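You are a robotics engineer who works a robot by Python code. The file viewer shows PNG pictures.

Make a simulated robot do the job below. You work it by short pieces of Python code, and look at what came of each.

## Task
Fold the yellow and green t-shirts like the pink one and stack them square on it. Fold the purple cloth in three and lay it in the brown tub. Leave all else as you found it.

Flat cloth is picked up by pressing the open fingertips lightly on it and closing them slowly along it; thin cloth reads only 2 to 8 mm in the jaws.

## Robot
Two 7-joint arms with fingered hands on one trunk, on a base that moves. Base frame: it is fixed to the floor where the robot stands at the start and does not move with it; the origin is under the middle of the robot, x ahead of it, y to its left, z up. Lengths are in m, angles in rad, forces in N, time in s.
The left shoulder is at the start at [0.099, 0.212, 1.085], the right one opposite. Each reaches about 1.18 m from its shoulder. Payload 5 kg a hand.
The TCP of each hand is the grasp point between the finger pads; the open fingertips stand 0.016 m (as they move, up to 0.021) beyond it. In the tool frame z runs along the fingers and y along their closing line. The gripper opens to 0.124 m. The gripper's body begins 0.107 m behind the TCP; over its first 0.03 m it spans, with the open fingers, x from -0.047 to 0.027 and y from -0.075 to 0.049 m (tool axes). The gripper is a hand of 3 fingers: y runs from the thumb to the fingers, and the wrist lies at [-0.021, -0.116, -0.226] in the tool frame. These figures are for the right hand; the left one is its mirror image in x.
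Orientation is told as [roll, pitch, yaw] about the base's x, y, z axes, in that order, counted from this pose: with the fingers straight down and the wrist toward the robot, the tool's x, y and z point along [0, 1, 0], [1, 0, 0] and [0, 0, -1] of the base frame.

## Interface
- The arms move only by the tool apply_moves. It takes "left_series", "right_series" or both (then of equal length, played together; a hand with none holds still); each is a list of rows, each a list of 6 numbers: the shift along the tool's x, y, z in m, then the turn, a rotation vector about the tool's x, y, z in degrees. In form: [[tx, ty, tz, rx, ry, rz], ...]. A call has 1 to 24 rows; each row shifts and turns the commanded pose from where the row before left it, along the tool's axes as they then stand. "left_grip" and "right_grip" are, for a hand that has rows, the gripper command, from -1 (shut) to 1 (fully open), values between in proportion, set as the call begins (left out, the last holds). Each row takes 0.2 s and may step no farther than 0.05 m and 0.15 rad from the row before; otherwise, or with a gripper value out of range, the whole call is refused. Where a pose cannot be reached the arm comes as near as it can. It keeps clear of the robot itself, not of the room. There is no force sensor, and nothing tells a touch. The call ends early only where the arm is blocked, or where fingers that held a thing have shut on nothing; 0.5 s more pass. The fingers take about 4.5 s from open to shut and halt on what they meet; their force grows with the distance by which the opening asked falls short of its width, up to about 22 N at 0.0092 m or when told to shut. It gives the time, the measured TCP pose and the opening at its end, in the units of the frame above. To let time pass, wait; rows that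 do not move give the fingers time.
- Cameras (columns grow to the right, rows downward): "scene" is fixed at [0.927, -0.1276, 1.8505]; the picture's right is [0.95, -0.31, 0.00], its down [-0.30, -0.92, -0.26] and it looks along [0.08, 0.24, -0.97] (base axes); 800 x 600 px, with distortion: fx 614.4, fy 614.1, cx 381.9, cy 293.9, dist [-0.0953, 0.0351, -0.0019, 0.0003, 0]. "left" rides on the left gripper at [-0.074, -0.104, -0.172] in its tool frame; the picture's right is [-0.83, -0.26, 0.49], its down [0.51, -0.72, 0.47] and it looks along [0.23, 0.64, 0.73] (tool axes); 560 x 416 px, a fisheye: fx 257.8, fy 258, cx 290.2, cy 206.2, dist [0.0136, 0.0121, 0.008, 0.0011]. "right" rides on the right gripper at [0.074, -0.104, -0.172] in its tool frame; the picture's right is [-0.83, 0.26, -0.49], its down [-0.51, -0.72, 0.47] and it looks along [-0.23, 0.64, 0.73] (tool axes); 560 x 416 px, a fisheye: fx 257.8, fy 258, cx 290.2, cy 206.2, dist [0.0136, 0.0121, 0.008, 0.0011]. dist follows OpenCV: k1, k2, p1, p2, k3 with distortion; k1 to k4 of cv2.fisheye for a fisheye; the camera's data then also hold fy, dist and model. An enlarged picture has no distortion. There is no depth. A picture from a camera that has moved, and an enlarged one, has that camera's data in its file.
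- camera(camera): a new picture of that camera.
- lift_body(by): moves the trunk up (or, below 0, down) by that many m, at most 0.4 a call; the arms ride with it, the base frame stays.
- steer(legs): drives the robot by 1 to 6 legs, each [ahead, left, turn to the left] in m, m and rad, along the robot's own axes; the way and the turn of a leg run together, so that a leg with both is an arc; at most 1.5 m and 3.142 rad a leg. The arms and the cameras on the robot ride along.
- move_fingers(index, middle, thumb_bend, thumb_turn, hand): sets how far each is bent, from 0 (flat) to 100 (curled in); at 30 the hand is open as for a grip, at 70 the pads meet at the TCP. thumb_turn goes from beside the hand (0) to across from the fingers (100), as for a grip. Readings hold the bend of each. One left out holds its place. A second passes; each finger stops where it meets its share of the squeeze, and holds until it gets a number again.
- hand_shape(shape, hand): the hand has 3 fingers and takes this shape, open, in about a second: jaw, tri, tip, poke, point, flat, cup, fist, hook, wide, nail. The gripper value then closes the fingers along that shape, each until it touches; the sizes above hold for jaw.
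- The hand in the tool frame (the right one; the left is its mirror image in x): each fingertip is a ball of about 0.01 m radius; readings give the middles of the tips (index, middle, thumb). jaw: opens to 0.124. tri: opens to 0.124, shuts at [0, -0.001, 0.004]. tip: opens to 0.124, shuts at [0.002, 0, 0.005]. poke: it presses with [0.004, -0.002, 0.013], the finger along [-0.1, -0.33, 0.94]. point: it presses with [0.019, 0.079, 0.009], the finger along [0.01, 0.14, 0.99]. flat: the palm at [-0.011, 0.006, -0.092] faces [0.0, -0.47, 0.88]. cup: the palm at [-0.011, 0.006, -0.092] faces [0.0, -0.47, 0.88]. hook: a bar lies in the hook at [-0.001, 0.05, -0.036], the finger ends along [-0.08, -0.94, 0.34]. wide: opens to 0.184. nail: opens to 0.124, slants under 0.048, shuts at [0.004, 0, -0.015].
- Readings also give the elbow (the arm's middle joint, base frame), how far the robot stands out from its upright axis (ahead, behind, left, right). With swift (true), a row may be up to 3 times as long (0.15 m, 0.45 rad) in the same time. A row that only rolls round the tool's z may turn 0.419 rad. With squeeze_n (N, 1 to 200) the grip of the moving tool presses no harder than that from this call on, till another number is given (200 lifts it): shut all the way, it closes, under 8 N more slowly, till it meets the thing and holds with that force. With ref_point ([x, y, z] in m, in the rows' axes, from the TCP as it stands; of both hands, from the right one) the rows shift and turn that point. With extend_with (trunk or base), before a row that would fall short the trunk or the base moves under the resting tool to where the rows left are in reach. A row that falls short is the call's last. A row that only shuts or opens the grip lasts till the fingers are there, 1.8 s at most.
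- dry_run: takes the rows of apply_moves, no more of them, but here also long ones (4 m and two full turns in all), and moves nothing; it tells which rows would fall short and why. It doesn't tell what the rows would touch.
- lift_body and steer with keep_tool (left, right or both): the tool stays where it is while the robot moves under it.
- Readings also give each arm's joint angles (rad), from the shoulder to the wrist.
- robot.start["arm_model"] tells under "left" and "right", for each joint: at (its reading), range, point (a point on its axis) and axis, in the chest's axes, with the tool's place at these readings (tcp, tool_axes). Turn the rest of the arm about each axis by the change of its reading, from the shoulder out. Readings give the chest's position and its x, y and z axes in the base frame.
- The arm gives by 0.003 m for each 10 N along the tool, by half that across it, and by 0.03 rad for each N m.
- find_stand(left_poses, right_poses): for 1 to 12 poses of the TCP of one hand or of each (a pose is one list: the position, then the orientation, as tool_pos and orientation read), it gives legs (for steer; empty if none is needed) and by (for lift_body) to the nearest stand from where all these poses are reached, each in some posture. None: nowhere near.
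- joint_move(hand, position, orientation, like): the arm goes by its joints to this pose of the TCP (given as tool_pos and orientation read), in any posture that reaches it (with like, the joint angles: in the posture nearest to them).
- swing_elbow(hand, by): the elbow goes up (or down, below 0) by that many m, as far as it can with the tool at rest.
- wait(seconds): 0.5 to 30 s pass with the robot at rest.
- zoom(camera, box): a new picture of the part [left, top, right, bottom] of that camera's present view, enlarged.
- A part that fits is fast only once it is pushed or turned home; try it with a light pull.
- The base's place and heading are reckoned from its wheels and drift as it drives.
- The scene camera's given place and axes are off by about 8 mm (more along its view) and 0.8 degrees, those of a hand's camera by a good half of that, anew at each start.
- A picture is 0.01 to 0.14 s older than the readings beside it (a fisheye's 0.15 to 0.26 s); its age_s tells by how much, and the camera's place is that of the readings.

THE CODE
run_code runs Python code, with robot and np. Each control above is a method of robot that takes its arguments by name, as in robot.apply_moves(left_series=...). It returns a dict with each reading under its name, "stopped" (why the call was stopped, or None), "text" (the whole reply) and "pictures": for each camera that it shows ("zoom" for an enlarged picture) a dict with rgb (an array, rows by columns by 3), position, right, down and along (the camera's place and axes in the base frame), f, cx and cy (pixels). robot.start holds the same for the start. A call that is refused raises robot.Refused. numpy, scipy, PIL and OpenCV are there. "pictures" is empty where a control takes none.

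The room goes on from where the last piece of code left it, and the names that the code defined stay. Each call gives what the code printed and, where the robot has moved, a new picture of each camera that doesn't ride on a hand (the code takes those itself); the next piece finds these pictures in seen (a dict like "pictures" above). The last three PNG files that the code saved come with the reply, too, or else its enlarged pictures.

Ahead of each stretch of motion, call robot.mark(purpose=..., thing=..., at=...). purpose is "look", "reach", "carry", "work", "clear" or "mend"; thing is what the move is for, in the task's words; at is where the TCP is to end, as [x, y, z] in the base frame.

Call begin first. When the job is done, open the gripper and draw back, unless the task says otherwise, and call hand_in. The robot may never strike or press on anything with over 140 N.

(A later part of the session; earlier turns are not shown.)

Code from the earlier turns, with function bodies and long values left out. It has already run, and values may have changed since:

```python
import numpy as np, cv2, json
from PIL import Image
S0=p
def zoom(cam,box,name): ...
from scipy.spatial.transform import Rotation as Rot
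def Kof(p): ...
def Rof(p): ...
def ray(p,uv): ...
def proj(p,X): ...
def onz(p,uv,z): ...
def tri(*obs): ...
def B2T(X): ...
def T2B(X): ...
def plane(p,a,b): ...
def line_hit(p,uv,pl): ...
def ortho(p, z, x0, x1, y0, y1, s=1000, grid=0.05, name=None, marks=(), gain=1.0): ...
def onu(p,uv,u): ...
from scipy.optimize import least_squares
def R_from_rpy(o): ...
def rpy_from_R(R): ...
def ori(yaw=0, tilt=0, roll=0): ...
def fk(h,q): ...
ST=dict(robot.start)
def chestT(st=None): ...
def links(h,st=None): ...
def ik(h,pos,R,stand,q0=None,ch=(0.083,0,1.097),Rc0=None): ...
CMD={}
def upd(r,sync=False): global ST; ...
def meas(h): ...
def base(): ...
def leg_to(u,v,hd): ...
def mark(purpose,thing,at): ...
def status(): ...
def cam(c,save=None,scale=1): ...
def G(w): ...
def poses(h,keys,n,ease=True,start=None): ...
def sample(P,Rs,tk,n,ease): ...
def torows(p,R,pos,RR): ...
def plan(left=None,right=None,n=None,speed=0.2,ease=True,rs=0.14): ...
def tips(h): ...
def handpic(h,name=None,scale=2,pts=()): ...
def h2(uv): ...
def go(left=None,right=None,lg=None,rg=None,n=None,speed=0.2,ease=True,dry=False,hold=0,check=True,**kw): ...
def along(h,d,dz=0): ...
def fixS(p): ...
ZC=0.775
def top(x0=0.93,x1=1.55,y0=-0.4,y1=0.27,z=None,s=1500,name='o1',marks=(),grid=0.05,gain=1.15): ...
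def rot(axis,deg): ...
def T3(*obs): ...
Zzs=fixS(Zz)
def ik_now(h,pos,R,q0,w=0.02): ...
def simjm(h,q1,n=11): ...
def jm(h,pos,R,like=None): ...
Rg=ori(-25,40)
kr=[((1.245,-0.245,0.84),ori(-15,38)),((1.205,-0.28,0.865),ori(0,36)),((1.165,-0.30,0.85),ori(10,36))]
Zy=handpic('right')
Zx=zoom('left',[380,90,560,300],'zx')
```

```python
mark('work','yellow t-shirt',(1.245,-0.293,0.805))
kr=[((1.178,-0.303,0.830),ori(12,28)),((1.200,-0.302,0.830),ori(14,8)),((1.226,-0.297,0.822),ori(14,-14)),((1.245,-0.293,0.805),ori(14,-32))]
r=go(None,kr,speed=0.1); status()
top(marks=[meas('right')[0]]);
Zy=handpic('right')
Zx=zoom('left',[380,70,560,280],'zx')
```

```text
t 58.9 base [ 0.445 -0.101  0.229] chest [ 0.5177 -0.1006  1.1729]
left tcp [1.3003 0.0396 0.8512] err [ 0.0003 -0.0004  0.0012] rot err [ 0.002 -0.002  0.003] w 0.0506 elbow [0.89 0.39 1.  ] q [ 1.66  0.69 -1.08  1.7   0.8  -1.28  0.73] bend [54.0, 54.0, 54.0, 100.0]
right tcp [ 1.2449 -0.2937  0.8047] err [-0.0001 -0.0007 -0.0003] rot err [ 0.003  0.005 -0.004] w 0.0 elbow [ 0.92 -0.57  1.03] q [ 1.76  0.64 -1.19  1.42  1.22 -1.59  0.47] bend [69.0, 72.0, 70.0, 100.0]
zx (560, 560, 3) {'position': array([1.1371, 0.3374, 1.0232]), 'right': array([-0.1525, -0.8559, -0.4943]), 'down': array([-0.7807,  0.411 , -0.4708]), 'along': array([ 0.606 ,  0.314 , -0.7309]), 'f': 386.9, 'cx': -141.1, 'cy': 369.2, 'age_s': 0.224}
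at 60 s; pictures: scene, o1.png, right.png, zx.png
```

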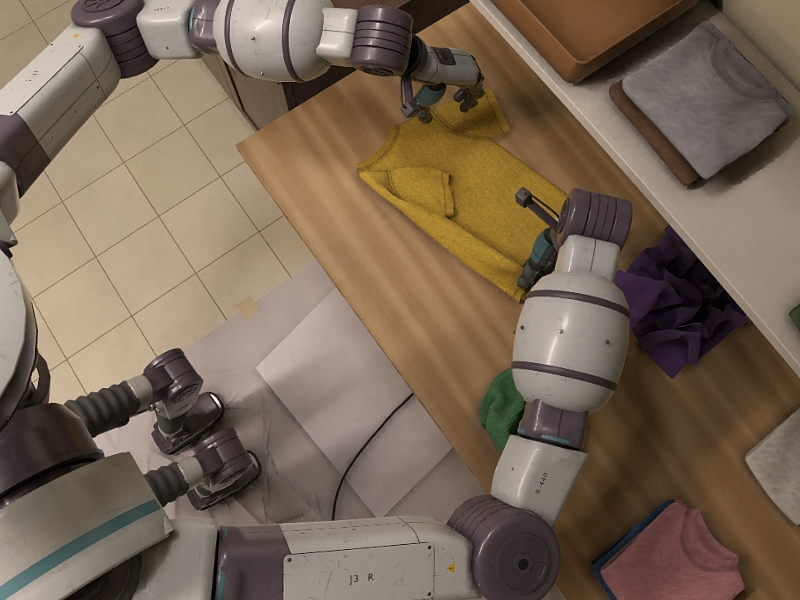

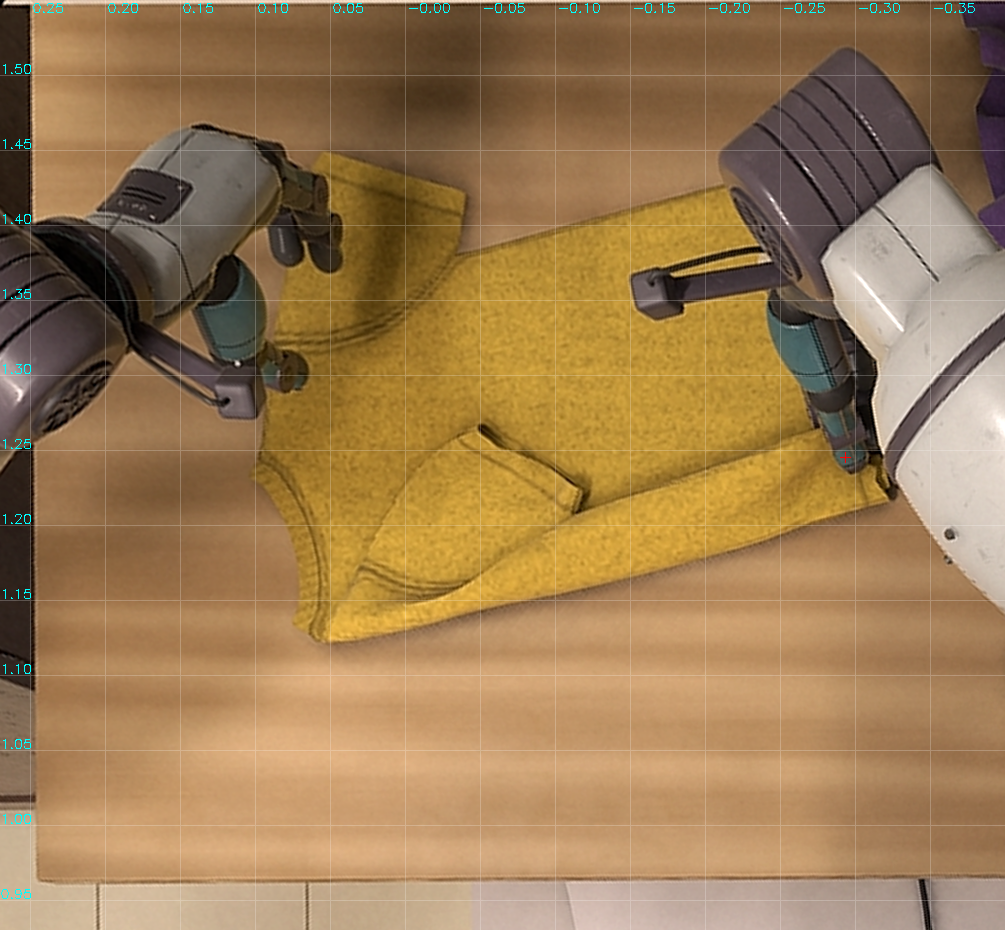

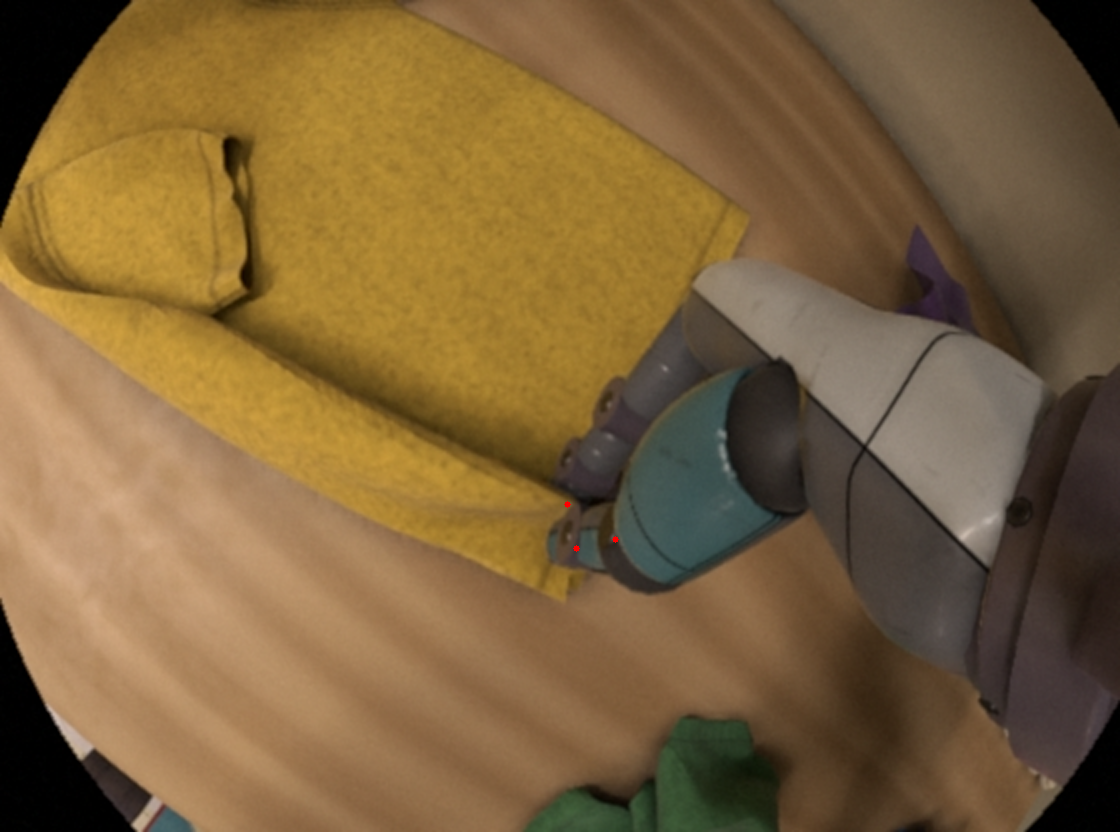

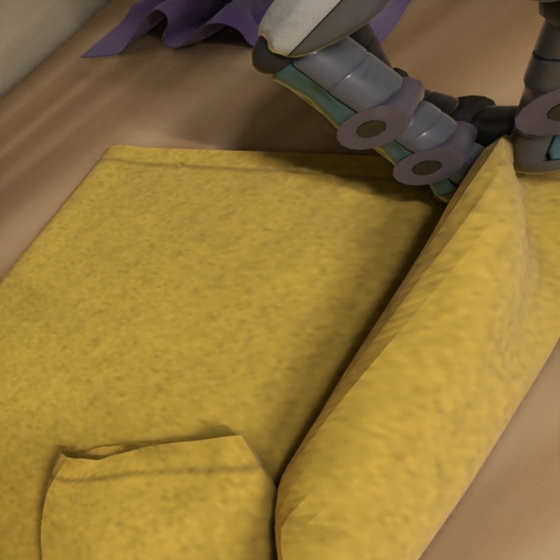

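```python
mark('clear','yellow t-shirt',(1.30,-0.29,0.84))
r=go(None,[((1.247,-0.293,0.809),ori(14,-30))],rg=G(0.035),n=5,ease=False)
r=go(None,[((1.272,-0.288,0.824),ori(14,-22)),((1.31,-0.30,0.845),ori(14,0)),((1.33,-0.36,0.85),ori(14,10))],rg=G(0.05),speed=0.12); status()
top(marks=[meas('right')[0]]);
Zy=handpic('right')
```

```text
t 62.7 base [ 0.445 -0.102  0.229] chest [ 0.518  -0.101   1.1721]
left tcp [1.3002 0.0396 0.851 ] err [ 0.0002 -0.0004  0.001 ] rot err [ 0.002 -0.002  0.003] w 0.0506 elbow [0.89 0.39 1.  ] q [ 1.66  0.69 -1.08  1.7   0.81 -1.28  0.73] bend [54.0, 54.0, 54.0, 100.0]
right tcp [ 1.3297 -0.3612  0.8497] err [-0.0003 -0.0012 -0.0003] rot err [-0.     0.001 -0.001] w 0.051 elbow [ 0.82 -0.67  1.02] q [ 1.62  0.91 -1.08  1.68  0.88 -0.94  0.55] bend [54.0, 54.0, 54.0, 100.0]
at 63 s; pictures: scene, o1.png, right.png
```

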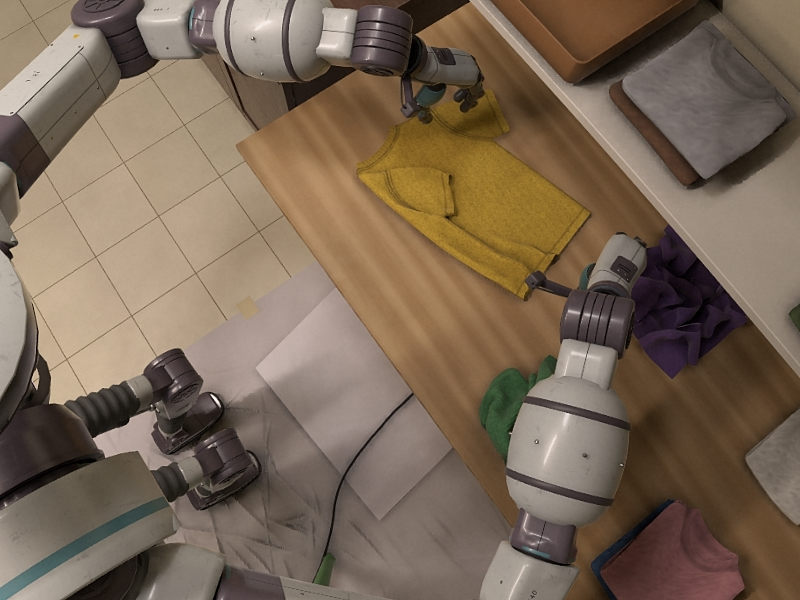

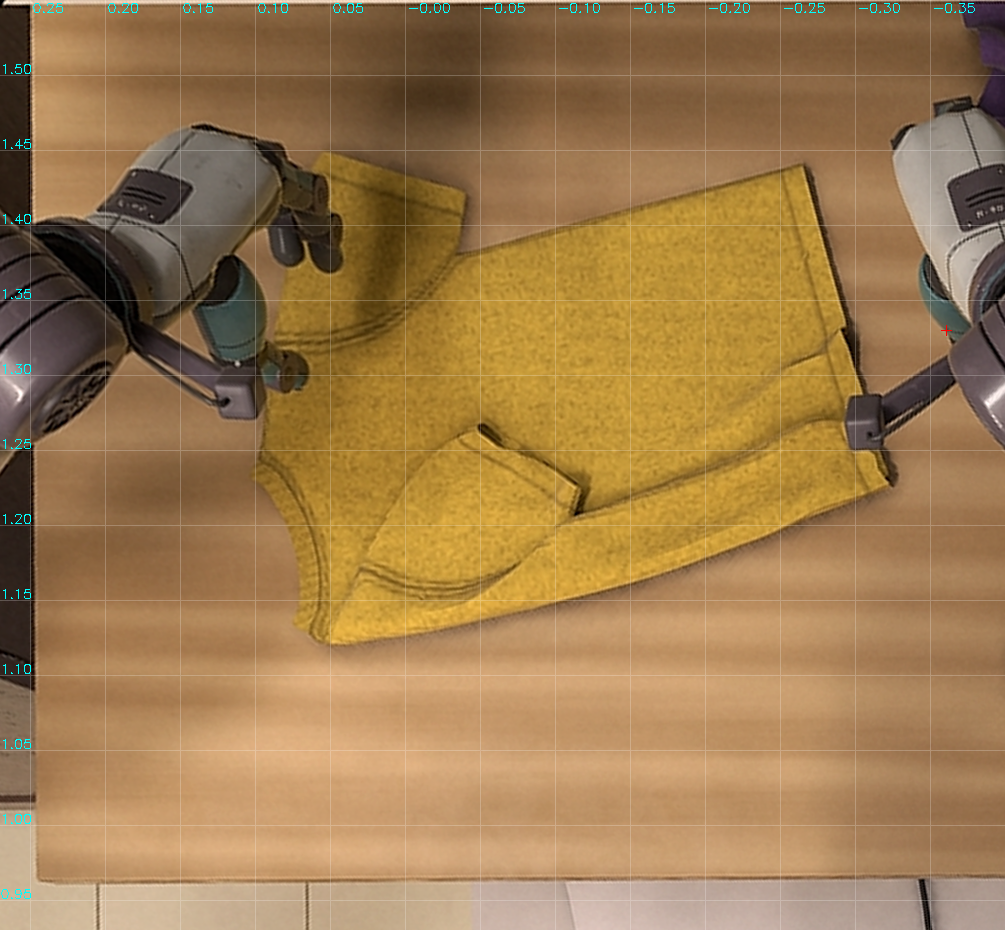

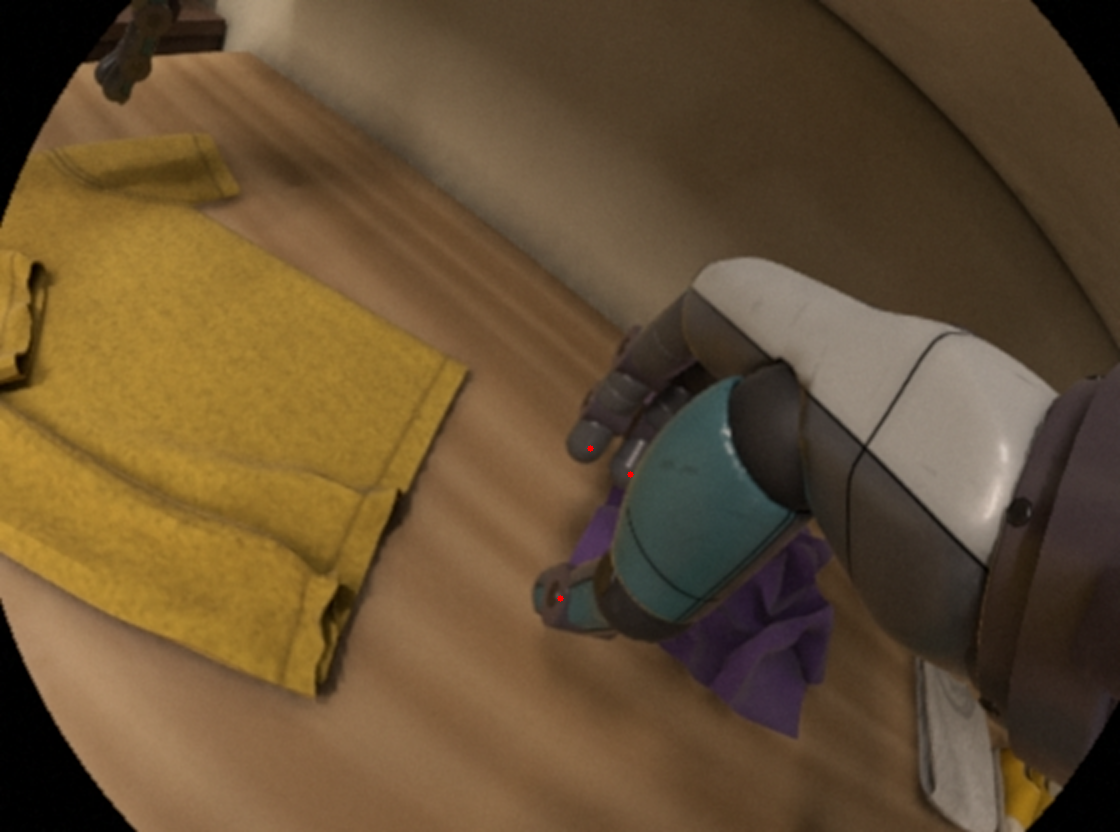

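```python
def spheres(h,p,R,elbow):
    sx=1 if h=='right' else -1
    S=[('wrist',(-0.021,-0.116,-0.226),0.058),('w7',(-0.021,-0.087,-0.18),0.04),('palm',(-0.01,-0.03,-0.12),0.045),('knuckle',(-0.005,0.035,-0.09),0.03),('cam',(0.074,-0.104,-0.172),0.022),('thumbbase',(0,-0.05,-0.07),0.025)]
    out=[(n,p+R@(np.array(c)*[sx,1,1]),r) for n,c,r in S]
    w=out[0][1]; d=elbow-w; d=d/np.linalg.norm(d)
    out+=[('fore%d'%i,w+d*s,r) for i,(s,r) in enumerate([(0.08,0.045),(0.16,0.066),(0.2,0.074),(0.24,0.066),(0.33,0.05)])]+[('elbow',elbow,0.06)]
    return out
BOX={'shelf':([1.338,-2,1.090],[1.6,0.25,1.112]),'table':([0.962,-1.08,0.73],[1.6,0.25,0.772]),'wall':([1.59,-3,0],[2,3,3]),'dresser':([1.08,0.30,0],[1.6,1.3,0.81]),
 'pole':([0.77,-1.03,0],[0.81,-0.98,2]),'chair':([0.15,-0.95,0],[0.62,-0.45,0.82]),'printer':([1.04,-1.08,0.77],[1.2,-0.95,0.87]),'tub':([1.345,-0.15,1.11],[1.58,0.24,1.162]),'shelfstack':([1.37,-0.37,1.11],[1.58,-0.16,1.16]),'upper':([1.31,-2,1.47],[1.6,-0.6,1.52])}
def bdist(x,b): return np.linalg.norm(np.maximum(0,np.maximum(np.array(b[0])-x,x-np.array(b[1]))))
def clear(left=None,right=None,n=12,thr=0.035):
    rows,out,N=plan(left,right,n,speed=1); res={}; allS={}
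    for h in('left','right'):
        q=np.array(ST[h+'_joint angles']); allS[h]=[]
        seq=list(zip(*out[h])) if h in out else [meas(h)]*N
        for i,(p,R) in enumerate(seq):
            if h in out or i==0: q,e,P=ik_now(h,p,R,q)
            sp=spheres(h,p,R,P[3]); allS[h].append(sp)
            if e>0.02: res[(h,'ik','')]=(-e,i)
            for nme,c,r in sp:
                for bn,b in BOX.items():
                    d=bdist(c,b)-r
                    if d<res.get((h,nme,bn),(thr,))[0]: res[(h,nme,bn)]=(d,i)
        print(h,'end q',q.round(2),'elbow',P[3].round(2))
    for i in range(N):
        for n1,c1,r1 in allS['left'][i]:
            for n2,c2,r2 in allS['right'][i]:
                d=np.linalg.norm(c1-c2)-r1-r2
                if d<res.get(('LR',n1,n2),(thr,))[0]: res[('LR',n1,n2)]=(d,i)
    print('clear N',N,{k:(round(float(v[0]),3),v[1]) for k,v in res.items()})
a_=np.array([-0.243,0.97,0]); c_=np.array([0.97,0.243,0]); zz=np.array([0,0,1.])
Rr0=rot(a_,-35)@ori(104,-4.5); Rl0=ori(14)
def tipmid(h,R,w):
    sx=1 if h=='right' else -1
    ti=R@np.array([0.009*sx,w/2+0.010,0.0048]); tt=R@np.array([0,-w/2-0.010,0.0036]); return ti,tt
ti,tt=tipmid('right',Rr0,0.055); print(ti,tt,Rr0[:,2])
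pr=np.array([1.44,-0.267,0.7865])+0.008*a_-0.009*c_-tt; pl_=np.array([1.404,0.033,0.792]); print(pr)
kl=[(pl_+[-0.01,0,0.025],Rl0)]; kr=[((1.37,-0.30,0.84),rot(a_,-25)@ori(60,0)),(pr+[-0.01,0,0.025],Rr0)]
clear(kl,kr); go(kl,kr,dry=True)
```

```text
[-0.0118  0.0352 -0.0115] [ 0.0095 -0.0365 -0.0006] [ 0.5737  0.0628 -0.8167]
[ 1.4198 -0.225   0.7871]
left end q [ 1.7   0.48 -1.11  1.38  0.59 -1.38  1.02] elbow [0.94 0.31 0.99]
right end q [ 1.71  0.58 -1.13  1.21  1.65 -0.95 -1.6 ] elbow [ 0.92 -0.55  1.  ]
clear N 15 {('left', 'wrist', 'shelf'): (0.02, 14), ('right', 'wrist', 'shelf'): (0.018, 14)}
N 15 ['every row is in reach']
at 63 s; pictures: scene
```

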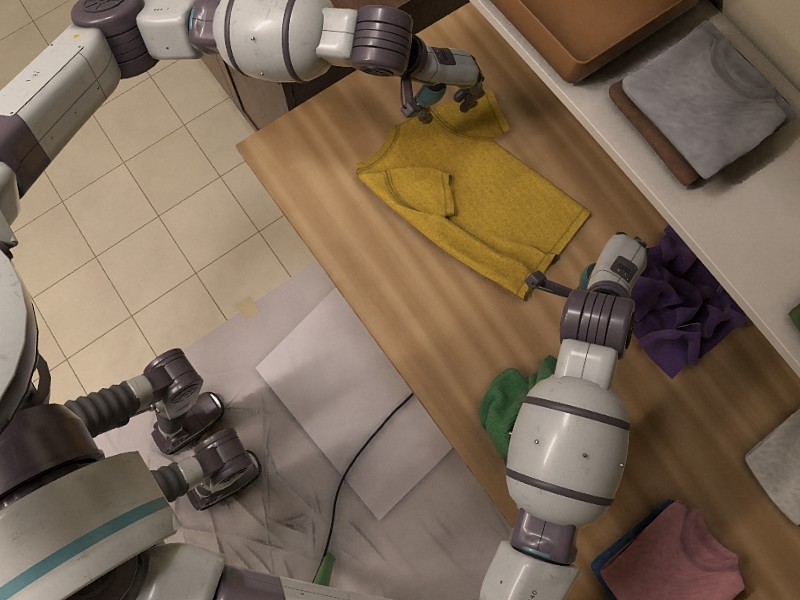

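```python
from scipy.optimize import brentq
def level(h,f,w):
    t=brentq(lambda t:(lambda x:x[0][2]-x[1][2])(tipmid(h,f(t),w)),-30,30); return f(t),t
Rr0,t=level('right',lambda t:rot(a_,-35)@ori(104,t),0.045); ti,tt=tipmid('right',Rr0,0.055); print(t,ti,tt)
pr=np.array([1.44,-0.267,0.7865])+0.008*a_-0.009*c_-tt; print(pr)
kl=[(pl_+[-0.008,0,0.018],Rl0)]; kr=[((1.36,-0.30,0.835),rot(a_,-28)@ori(60,0)),(pr+[-0.008,0,0.018],Rr0)]
clear(kl,kr)
mark('reach','yellow t-shirt',pr)
r=go(kl,kr,lg=G(0.047),rg=G(0.055)); status()
L=cam('left');R=cam('right')
a=ortho(L,ZC,1.28,1.52,-0.08,0.16,s=2500,grid=0.02,marks=tips('left'),gain=1.3)
b=ortho(R,ZC,1.28,1.52,-0.36,-0.12,s=2500,grid=0.02,marks=tips('right'),gain=1.3)
Image.fromarray(np.hstack([a,b])).save('o1.png'); print(tips('left'),tips('right'))
R=handpic('right')
```

```text
6.575522168711641 [-0.016   0.035  -0.0055] [ 0.0133 -0.0346 -0.0065]
[ 1.416  -0.2268  0.793 ]
left end q [ 1.69  0.48 -1.11  1.37  0.59 -1.36  1.02] elbow [0.94 0.3  0.99]
right end q [ 1.67  0.55 -1.01  1.08  1.86 -1.06 -1.85] elbow [ 0.92 -0.53  0.99]
clear N 15 {('left', 'wrist', 'shelf'): (0.022, 14)}
t 66.1 base [ 0.445 -0.102  0.229] chest [ 0.5184 -0.1007  1.1722]
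left tcp [1.3965 0.0331 0.8103] err [0.0005 0.0001 0.0003] rot err [ 0.003 -0.004  0.001] w 0.0477 elbow [0.94 0.3  0.99] q [ 1.69  0.48 -1.11  1.37  0.58 -1.36  1.02] bend [55.0, 55.0, 55.0, 100.0]
right tcp [ 1.4081 -0.228   0.8094] err [ 0.0001 -0.0012 -0.0016] rot err [-0.     0.005 -0.004] w 0.0546 elbow [ 0.92 -0.54  0.99] q [ 1.68  0.56 -1.06  1.08  1.9  -1.04 -1.85] bend [53.0, 53.0, 53.0, 100.0]
[[1.4302 0.0332 0.8054]
 [1.4246 0.0563 0.8054]
 [1.364  0.0245 0.8067]] [[ 1.3927 -0.1936  0.8046]
 [ 1.4121 -0.1882  0.8188]
 [ 1.4223 -0.2641  0.8028]]
at 66 s; pictures: scene, o1.png, right.png
```

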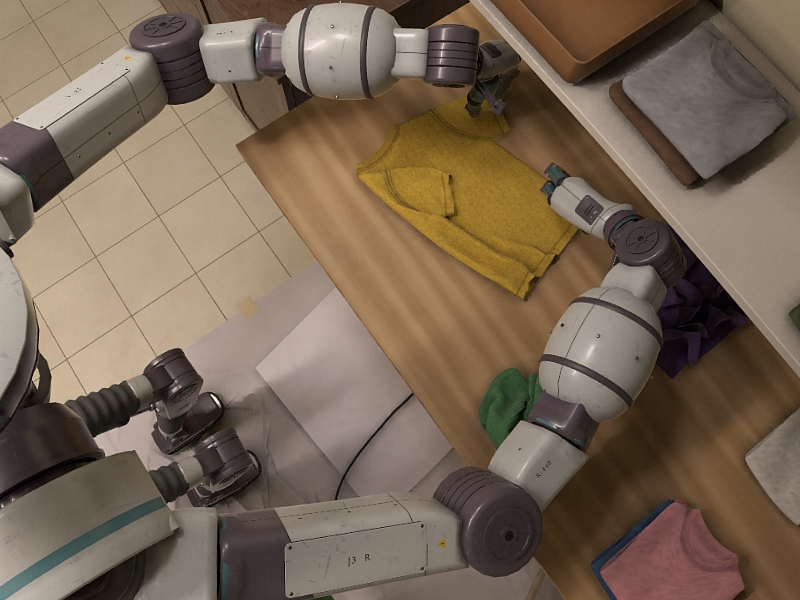

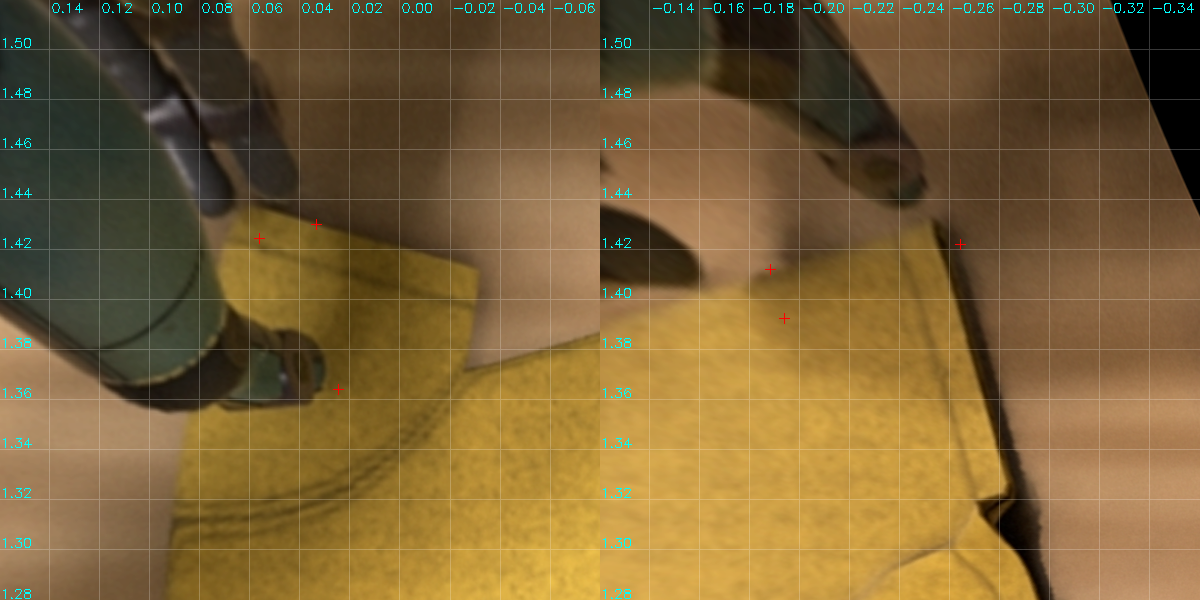

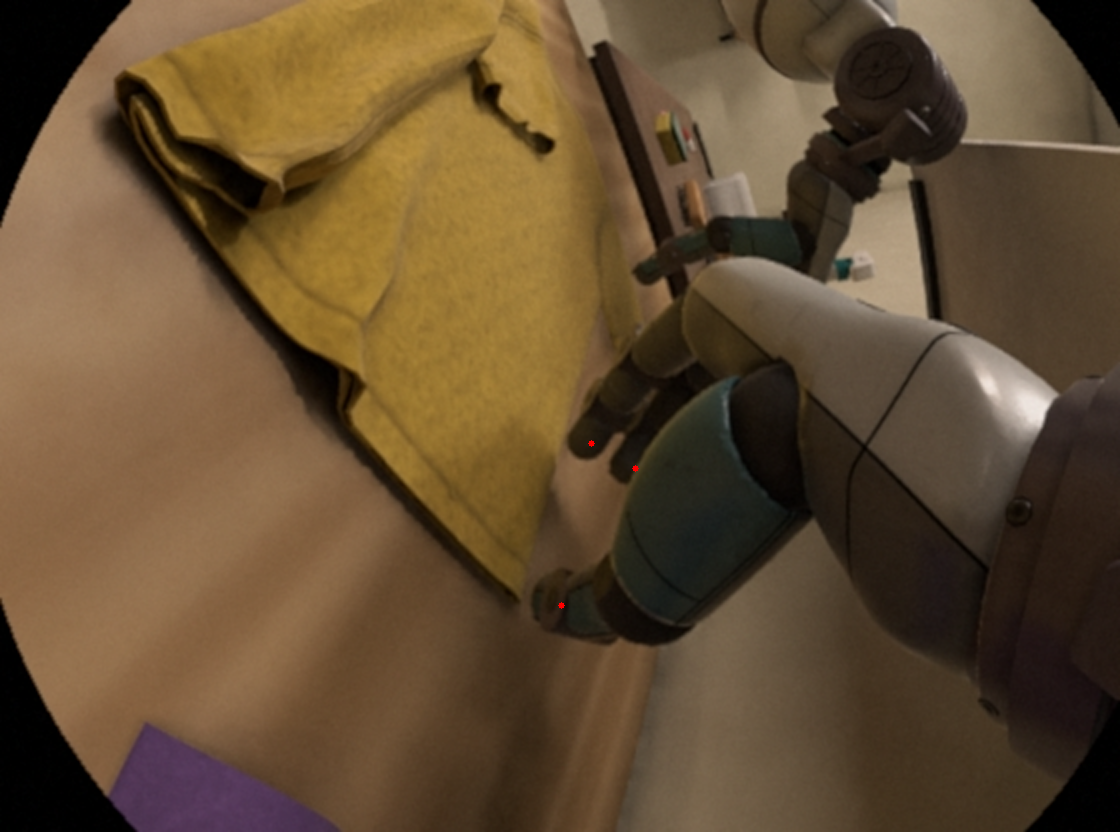

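```python
CAL=[((0.989,0.023),(1.001,0.017)),((1.106,-0.277),(1.119,-0.275)),((1.438,0.060),(1.440,0.062)),((1.429,-0.264),(1.429,-0.256)),((1.051,-0.057),(1.064,-0.058)),((1.412,-0.037),(1.412,-0.031)),((1.369,-0.033),(1.372,-0.027))]
def fitS():
    global SC
    uv=proj(S0,T2B([[a[0],a[1],0.775] for a,b in CAL])); tgt=np.array([b for a,b in CAL])
    def mk(x,p=S0):
        p=dict(p); Q=Rot.from_rotvec(x[3:]).as_matrix(); p['position']=p['position']+x[:3]
        for k in('right','down','along'): p[k]=Q@p[k]
        return p
    f=lambda x:np.r_[(B2T(onz(mk(x),uv,0.775))[:,:2]-tgt).ravel()/0.002,x[:3]/[0.012,0.012,0.02],x[3:]/0.014]
    s=least_squares(f,np.zeros(6)); SC=s.x; print(SC,(s.fun[:-6]*2).round(1))
def fixS(p):
    p=dict(p); Q=Rot.from_rotvec(SC[3:]).as_matrix(); p['position']=p['position']+SC[:3]
    for k in('right','down','along'): p[k]=Q@p[k]
    return p
fitS()
pr=np.array([1.428,-0.256,0.7865])+0.009*a_-0.008*c_-tt; pl_=np.array([1.397,0.037,0.792]); print(pr)
r=go([(pl_,None)],[(pr,None)],n=3); status(); print(tips('left'),tips('right'))
Zy=zoom('right',[210,180,370,340],'zy')
Zx=zoom('left',[210,180,370,340],'zx')
```

```text
[ 0.0149 -0.0016 -0.0345  0.0121 -0.0037  0.0142] [-0.6  1.5 -1.2  3.  -1.5  0.2  3.4  1.4 -2.3 -0.6  1.9 -2.2 -0.2 -3. ]
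[ 1.4048 -0.2146  0.793 ]
t 67.3 base [ 0.445 -0.102  0.229] chest [ 0.5173 -0.1006  1.1722]
left tcp [1.3976 0.0365 0.7946] err [ 0.0006 -0.0005  0.0026] rot err [ 0.004 -0.006  0.001] w 0.0475 elbow [0.93 0.3  0.98] q [ 1.67  0.48 -1.11  1.35  0.57 -1.34  1.02] bend [55.0, 55.0, 55.0, 100.0]
right tcp [ 1.4046 -0.2166  0.7961] err [-0.0001 -0.002   0.0031] rot err [-0.008 -0.001 -0.007] w 0.0561 elbow [ 0.92 -0.53  0.98] q [ 1.67  0.55 -1.06  1.09  1.87 -1.02 -1.84] bend [53.0, 53.0, 52.0, 100.0]
[[1.4312 0.0367 0.7898]
 [1.4257 0.0597 0.7898]
 [1.3651 0.028  0.791 ]] [[ 1.3893 -0.1822  0.7909]
 [ 1.4087 -0.1767  0.8053]
 [ 1.4206 -0.2534  0.792 ]]
zy (560, 560, 3) {'position': array([1.3389, 0.0269, 0.8839]), 'right': array([0.2215, 0.3754, 0.8999]), 'down': array([ 0.9681, -0.1961, -0.1565]), 'along': array([ 0.1176,  0.9059, -0.4068]), 'f': 796.9, 'cx': 280.4, 'cy': 87.8, 'age_s': 0.207}
zx (560, 560, 3) {'position': array([1.273 , 0.3322, 0.9662]), 'right': array([ 0.2094, -0.8427, -0.496 ]), 'down': array([-0.8777,  0.0616, -0.4752]), 'along': array([ 0.4311,  0.5349, -0.7268]), 'f': 796.9, 'cx': 280.4, 'cy': 87.8, 'age_s': 0.199}
at 67 s; pictures: scene, zy.png, zx.png
```

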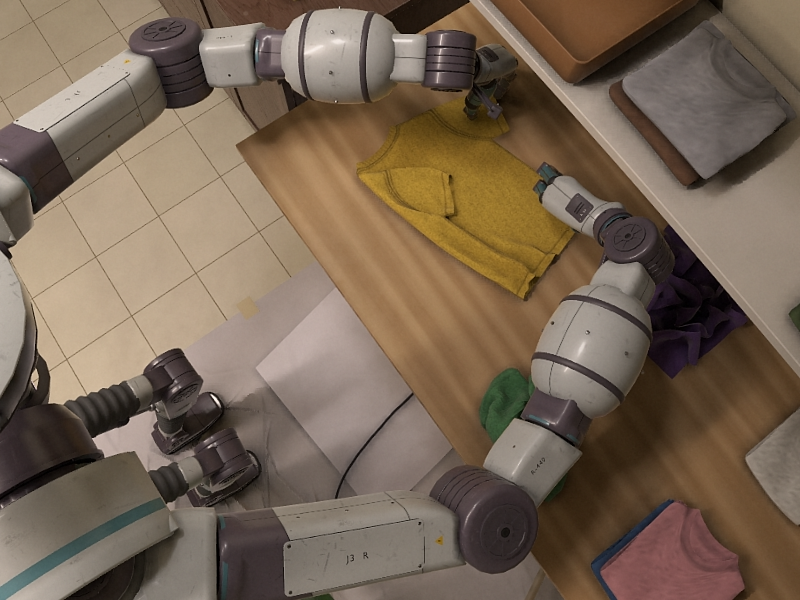

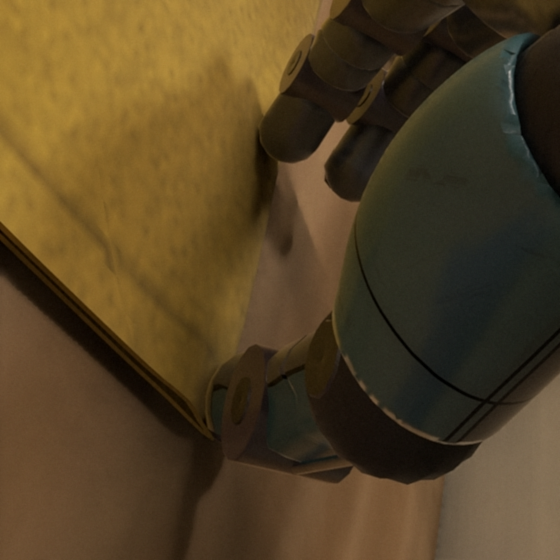

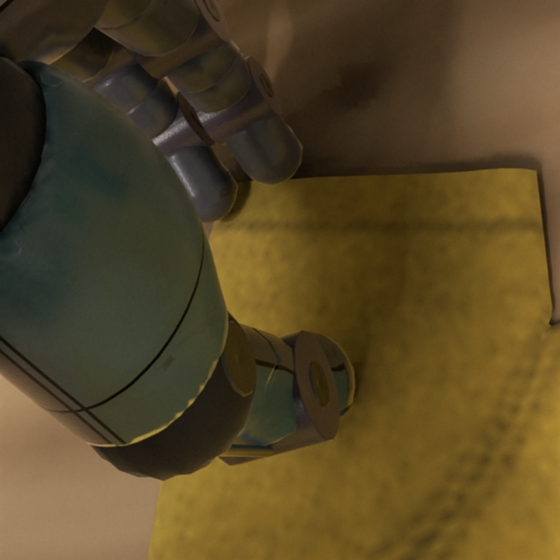

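```python
mark('work','yellow t-shirt',CMD['right'][0]+0.026*a_)
r=go([(along('left',-0.021,0.0005),None)],[(CMD['right'][0]+0.026*a_-0.003*c_+0.0005*zz,None)],lg=-1,rg=-1,n=9,ease=False,hold=3); status()
print(ST['left_fingertips'],ST['right_fingertips'])
Zy=zoom('right',[210,180,370,340],'zy')
Zx=zoom('left',[210,180,370,340],'zx')
top(marks=[meas('left')[0],meas('right')[0]]);
```

```text
t 71.0 base [ 0.445 -0.101  0.229] chest [ 0.517  -0.1004  1.1725]
left tcp [1.3778 0.0319 0.7948] err [0.0012 0.     0.0023] rot err [ 0.004 -0.006  0.001] w 0.0 elbow [0.93 0.31 0.97] q [ 1.65  0.5  -1.11  1.42  0.56 -1.37  1.05] bend [70.0, 71.0, 70.0, 100.0]
right tcp [ 1.3959 -0.1901  0.7979] err [ 0.0004 -0.      0.0044] rot err [ 0.005  0.002 -0.006] w 0.0 elbow [ 0.92 -0.53  0.98] q [ 1.67  0.54 -1.08  1.13  1.87 -0.98 -1.8 ] bend [67.0, 72.0, 70.0, 100.0]
[[-0.0138, 0.0005, 0.004], [0.0152, 0.0017, 0.0047], [0.0, -0.0116, 0.004]] [[0.0081, 0.0083, 0.0061], [-0.0151, -0.0013, 0.0029], [-0.0002, -0.0106, 0.004]]
zy (560, 560, 3) {'position': array([1.3238, 0.0486, 0.8847]), 'right': array([0.2265, 0.3674, 0.902 ]), 'down': array([ 0.9675, -0.1924, -0.1644]), 'along': array([ 0.1132,  0.91  , -0.399 ]), 'f': 796.9, 'cx': 280.4, 'cy': 87.8, 'age_s': 0.19}
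zx (560, 560, 3) {'position': array([1.2556, 0.3221, 0.9661]), 'right': array([ 0.2097, -0.8426, -0.4959]), 'down': array([-0.8775,  0.0616, -0.4756]), 'along': array([ 0.4313,  0.5349, -0.7265]), 'f': 796.9, 'cx': 280.4, 'cy': 87.8, 'age_s': 0.205}
at 72 s; pictures: scene, zy.png, zx.png, o1.png
```

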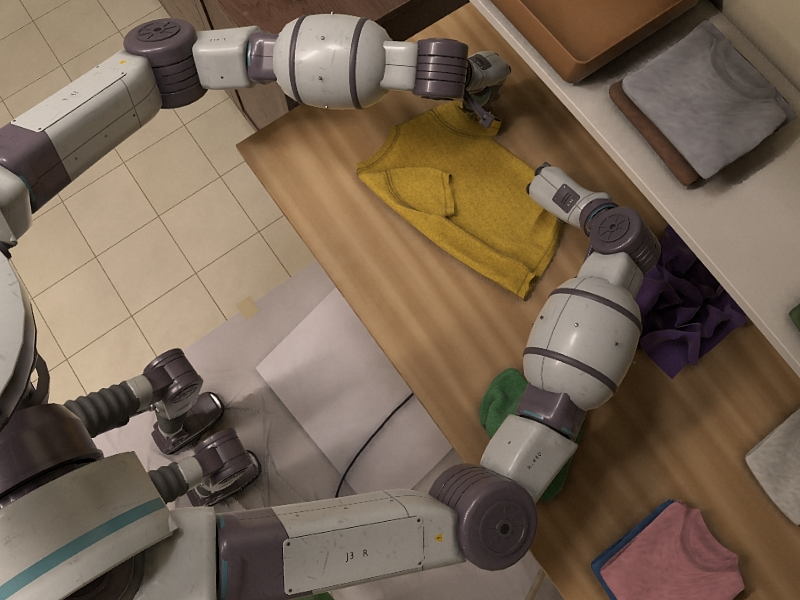

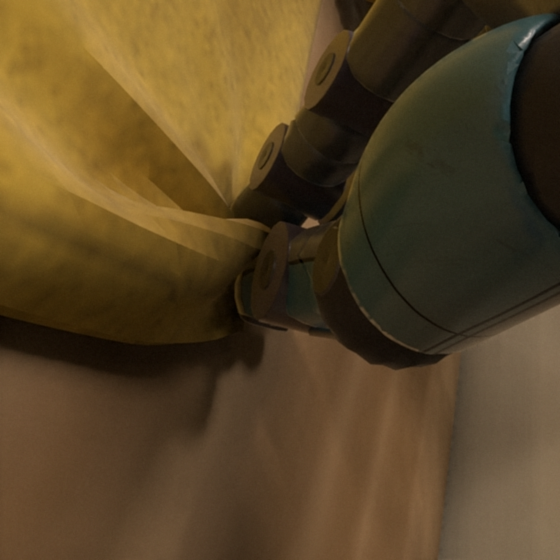

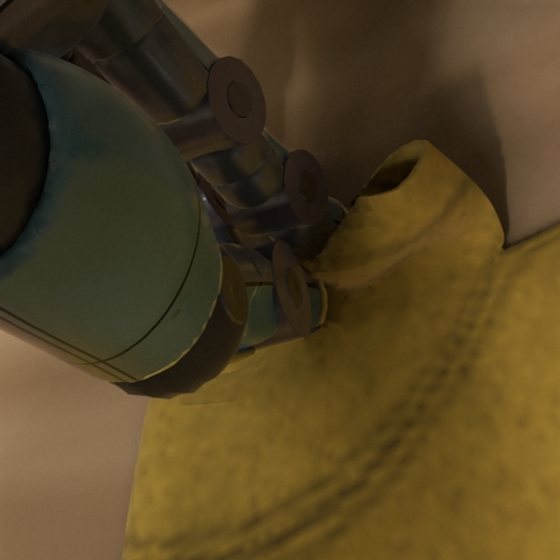

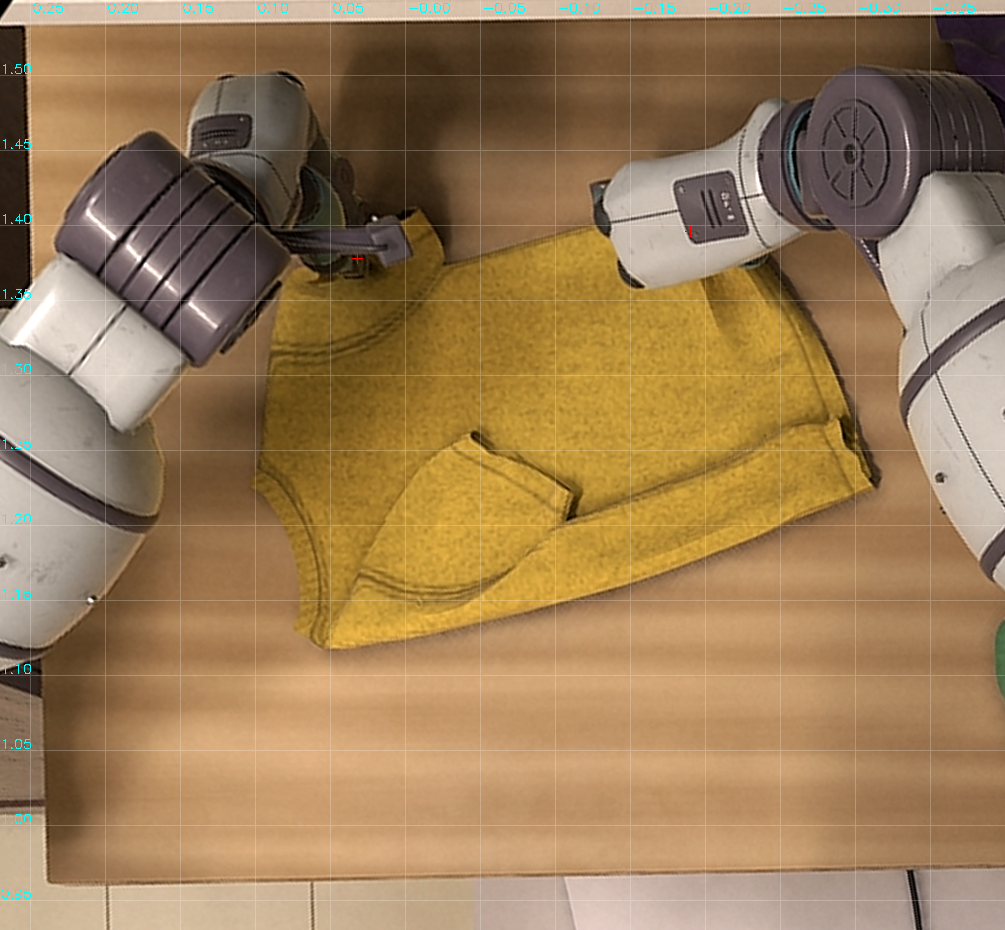

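```python
a_=np.array([-0.283,0.959,0]); c_=np.array([0.959,0.283,0])
kl=[((1.360,0.027,0.828),ori(14,12)),((1.315,0.014,0.855),ori(14,28)),((1.272,0.001,0.845),ori(14,42)),((1.246,-0.006,0.815),ori(14,50))]
kr=[((1.392,-0.192,0.813),rot(a_,-3)@Rr0),((1.372,-0.198,0.826),rot(a_,-8)@Rr0),((1.352,-0.204,0.820),rot(a_,-13)@Rr0),((1.340,-0.207,0.806),rot(a_,-16)@Rr0)]
clear(kl,kr)
mark('work','yellow t-shirt',kl[-1][0])
r=go(kl,kr,speed=0.1); status()
top(marks=[meas('left')[0],meas('right')[0]]);
R=handpic('right');L=handpic('left')
```

```text
left end q [ 1.41  0.63 -1.37  1.96 -0.57 -1.51  1.58] elbow [0.84 0.37 0.9 ]
right end q [ 1.48  0.73 -1.    1.48  1.85 -0.73 -1.92] elbow [ 0.85 -0.61  0.95]
clear N 12 {('left', 'thumbbase', 'table'): (0.025, 11)}
t 75.0 base [ 0.445 -0.101  0.229] chest [ 0.518  -0.1009  1.1731]
left tcp [ 1.2469 -0.0064  0.8162] err [ 0.0009 -0.0004  0.0012] rot err [ 0.004 -0.005 -0.003] w 0.0 elbow [0.84 0.37 0.9 ] q [ 1.41  0.64 -1.38  1.96 -0.57 -1.51  1.58] bend [70.0, 71.0, 70.0, 100.0]
right tcp [ 1.3403 -0.2081  0.806 ] err [ 0.0003 -0.0011  0.    ] rot err [-0.002  0.004  0.001] w 0.0 elbow [ 0.85 -0.61  0.95] q [ 1.49  0.73 -1.    1.48  1.85 -0.73 -1.92] bend [67.0, 72.0, 70.0, 100.0]
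at 75 s; pictures: scene, o1.png, right.png, left.png
```

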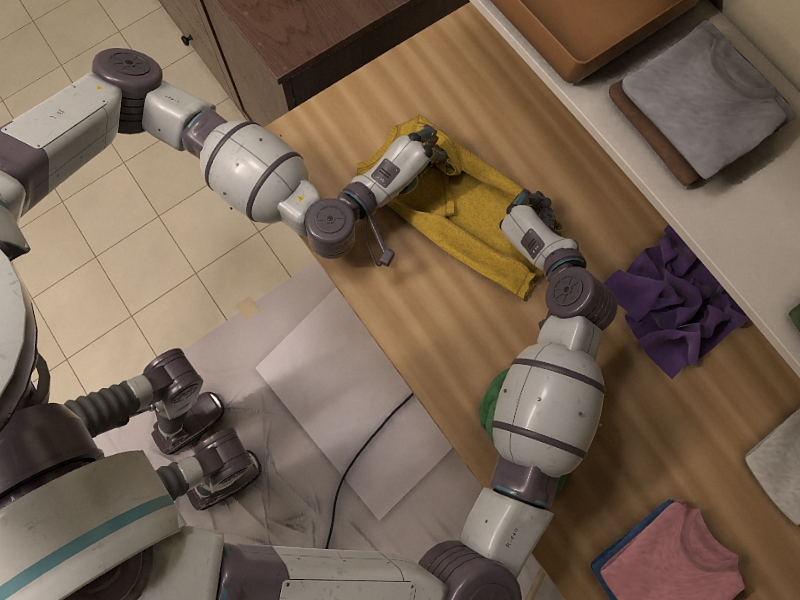

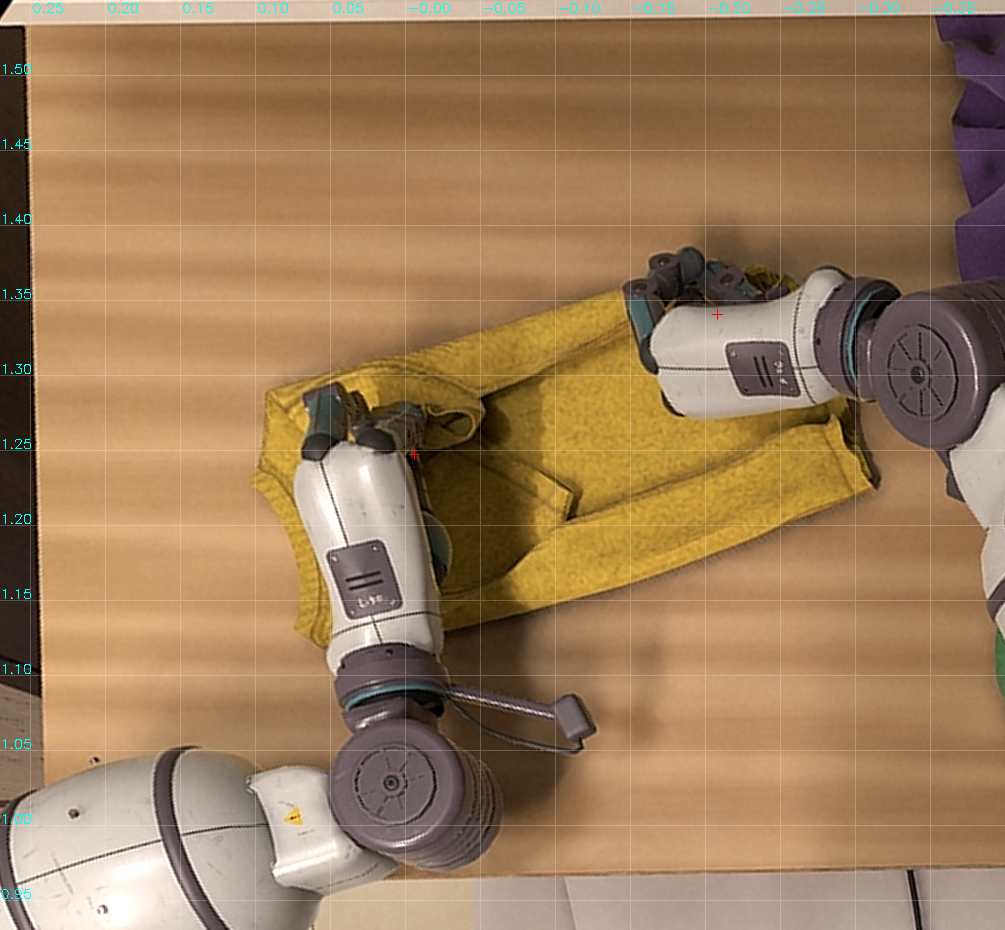

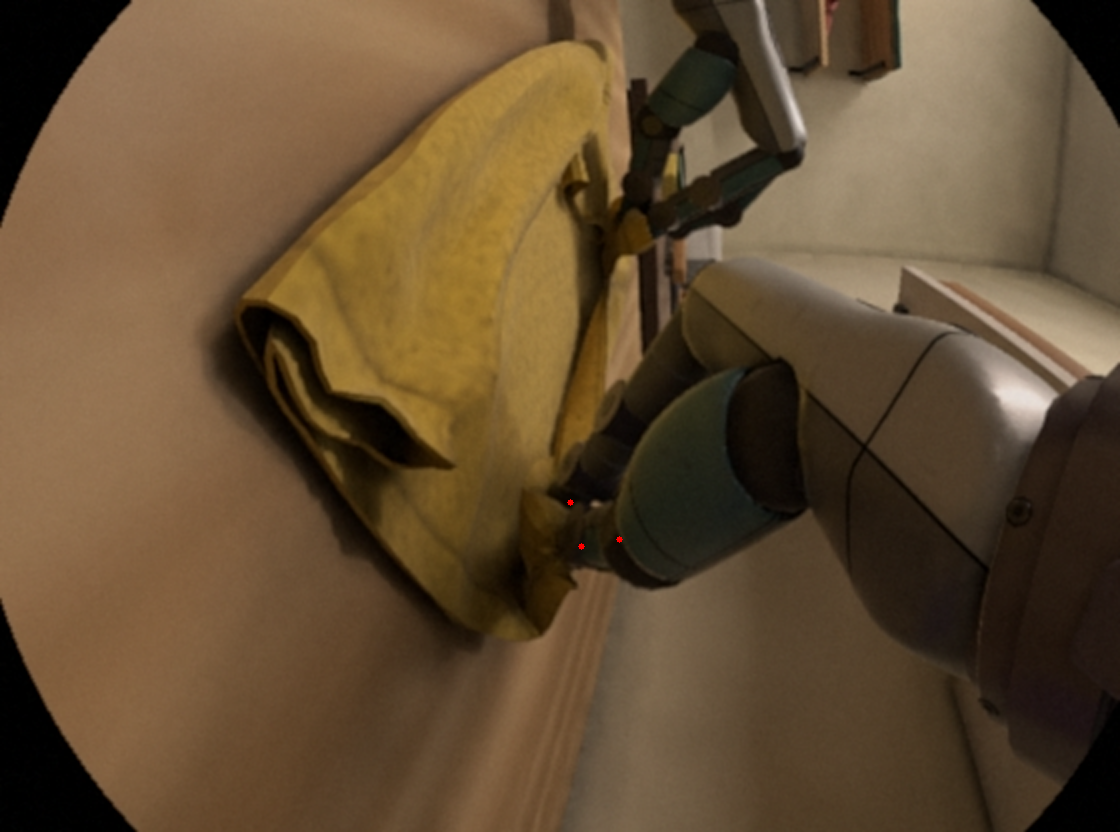

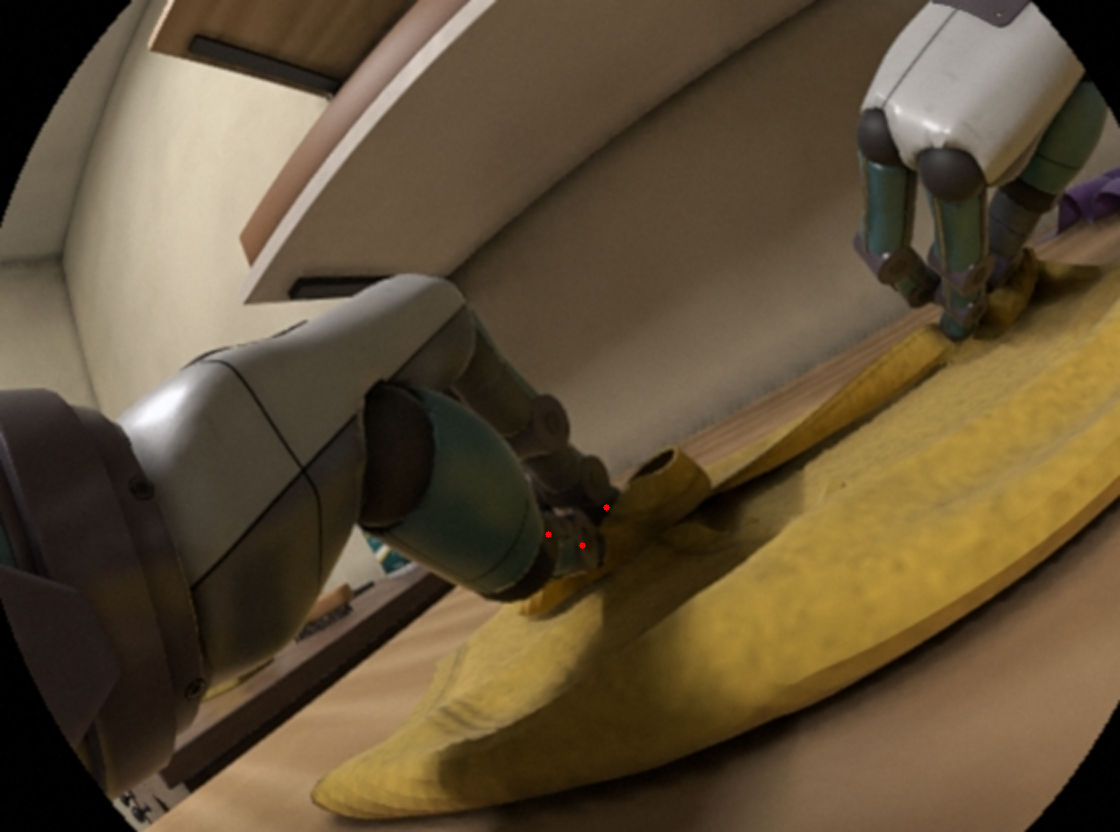

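```python
kl=[(CMD['left'][0]-0.018*c_-0.002*zz,None)]
kr=[(CMD['right'][0]-0.026*c_-0.010*a_+0.001*zz,None)]
mark('work','yellow t-shirt',kl[-1][0])
r=go(kl,kr,n=3); status()
top(x0=1.05,x1=1.45,y0=-0.36,y1=0.16,s=2000,marks=[meas('left')[0],meas('right')[0]]);
Zy=zoom('right',[190,170,370,350],'zy')
Zx=zoom('left',[400,80,560,220],'zx')
```

```text
t 76.3 base [ 0.445 -0.101  0.229] chest [ 0.5182 -0.1009  1.1728]
left tcp [ 1.2306 -0.011   0.8138] err [0.0018 0.0001 0.0008] rot err [ 0.004 -0.005 -0.003] w 0.0 elbow [0.84 0.37 0.9 ] q [ 1.41  0.64 -1.39  1.99 -0.59 -1.55  1.58] bend [70.0, 71.0, 70.0, 100.0]
right tcp [ 1.3182 -0.2246  0.8071] err [ 0.0003 -0.0007  0.0001] rot err [-0.002  0.005  0.001] w 0.0 elbow [ 0.83 -0.63  0.95] q [ 1.46  0.78 -0.99  1.55  1.85 -0.72 -1.91] bend [67.0, 72.0, 70.0, 100.0]
zy (560, 560, 3) {'position': array([ 1.2457, -0.0174,  0.8488]), 'right': array([0.0062, 0.2286, 0.9735]), 'down': array([ 0.9835, -0.1771,  0.0354]), 'along': array([ 0.1805,  0.9573, -0.226 ]), 'f': 689.7, 'cx': 314.3, 'cy': 105.4, 'age_s': 0.182}
zx (560, 560, 3) {'position': array([1.0474, 0.1893, 0.8445]), 'right': array([ 0.6091, -0.6004, -0.5181]), 'down': array([-0.3476,  0.3851, -0.8549]), 'along': array([0.7128, 0.7008, 0.0258]), 'f': 422.7, 'cx': -191.5, 'cy': 438.2, 'age_s': 0.208}
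at 76 s; pictures: scene, o1.png, zy.png, zx.png
```

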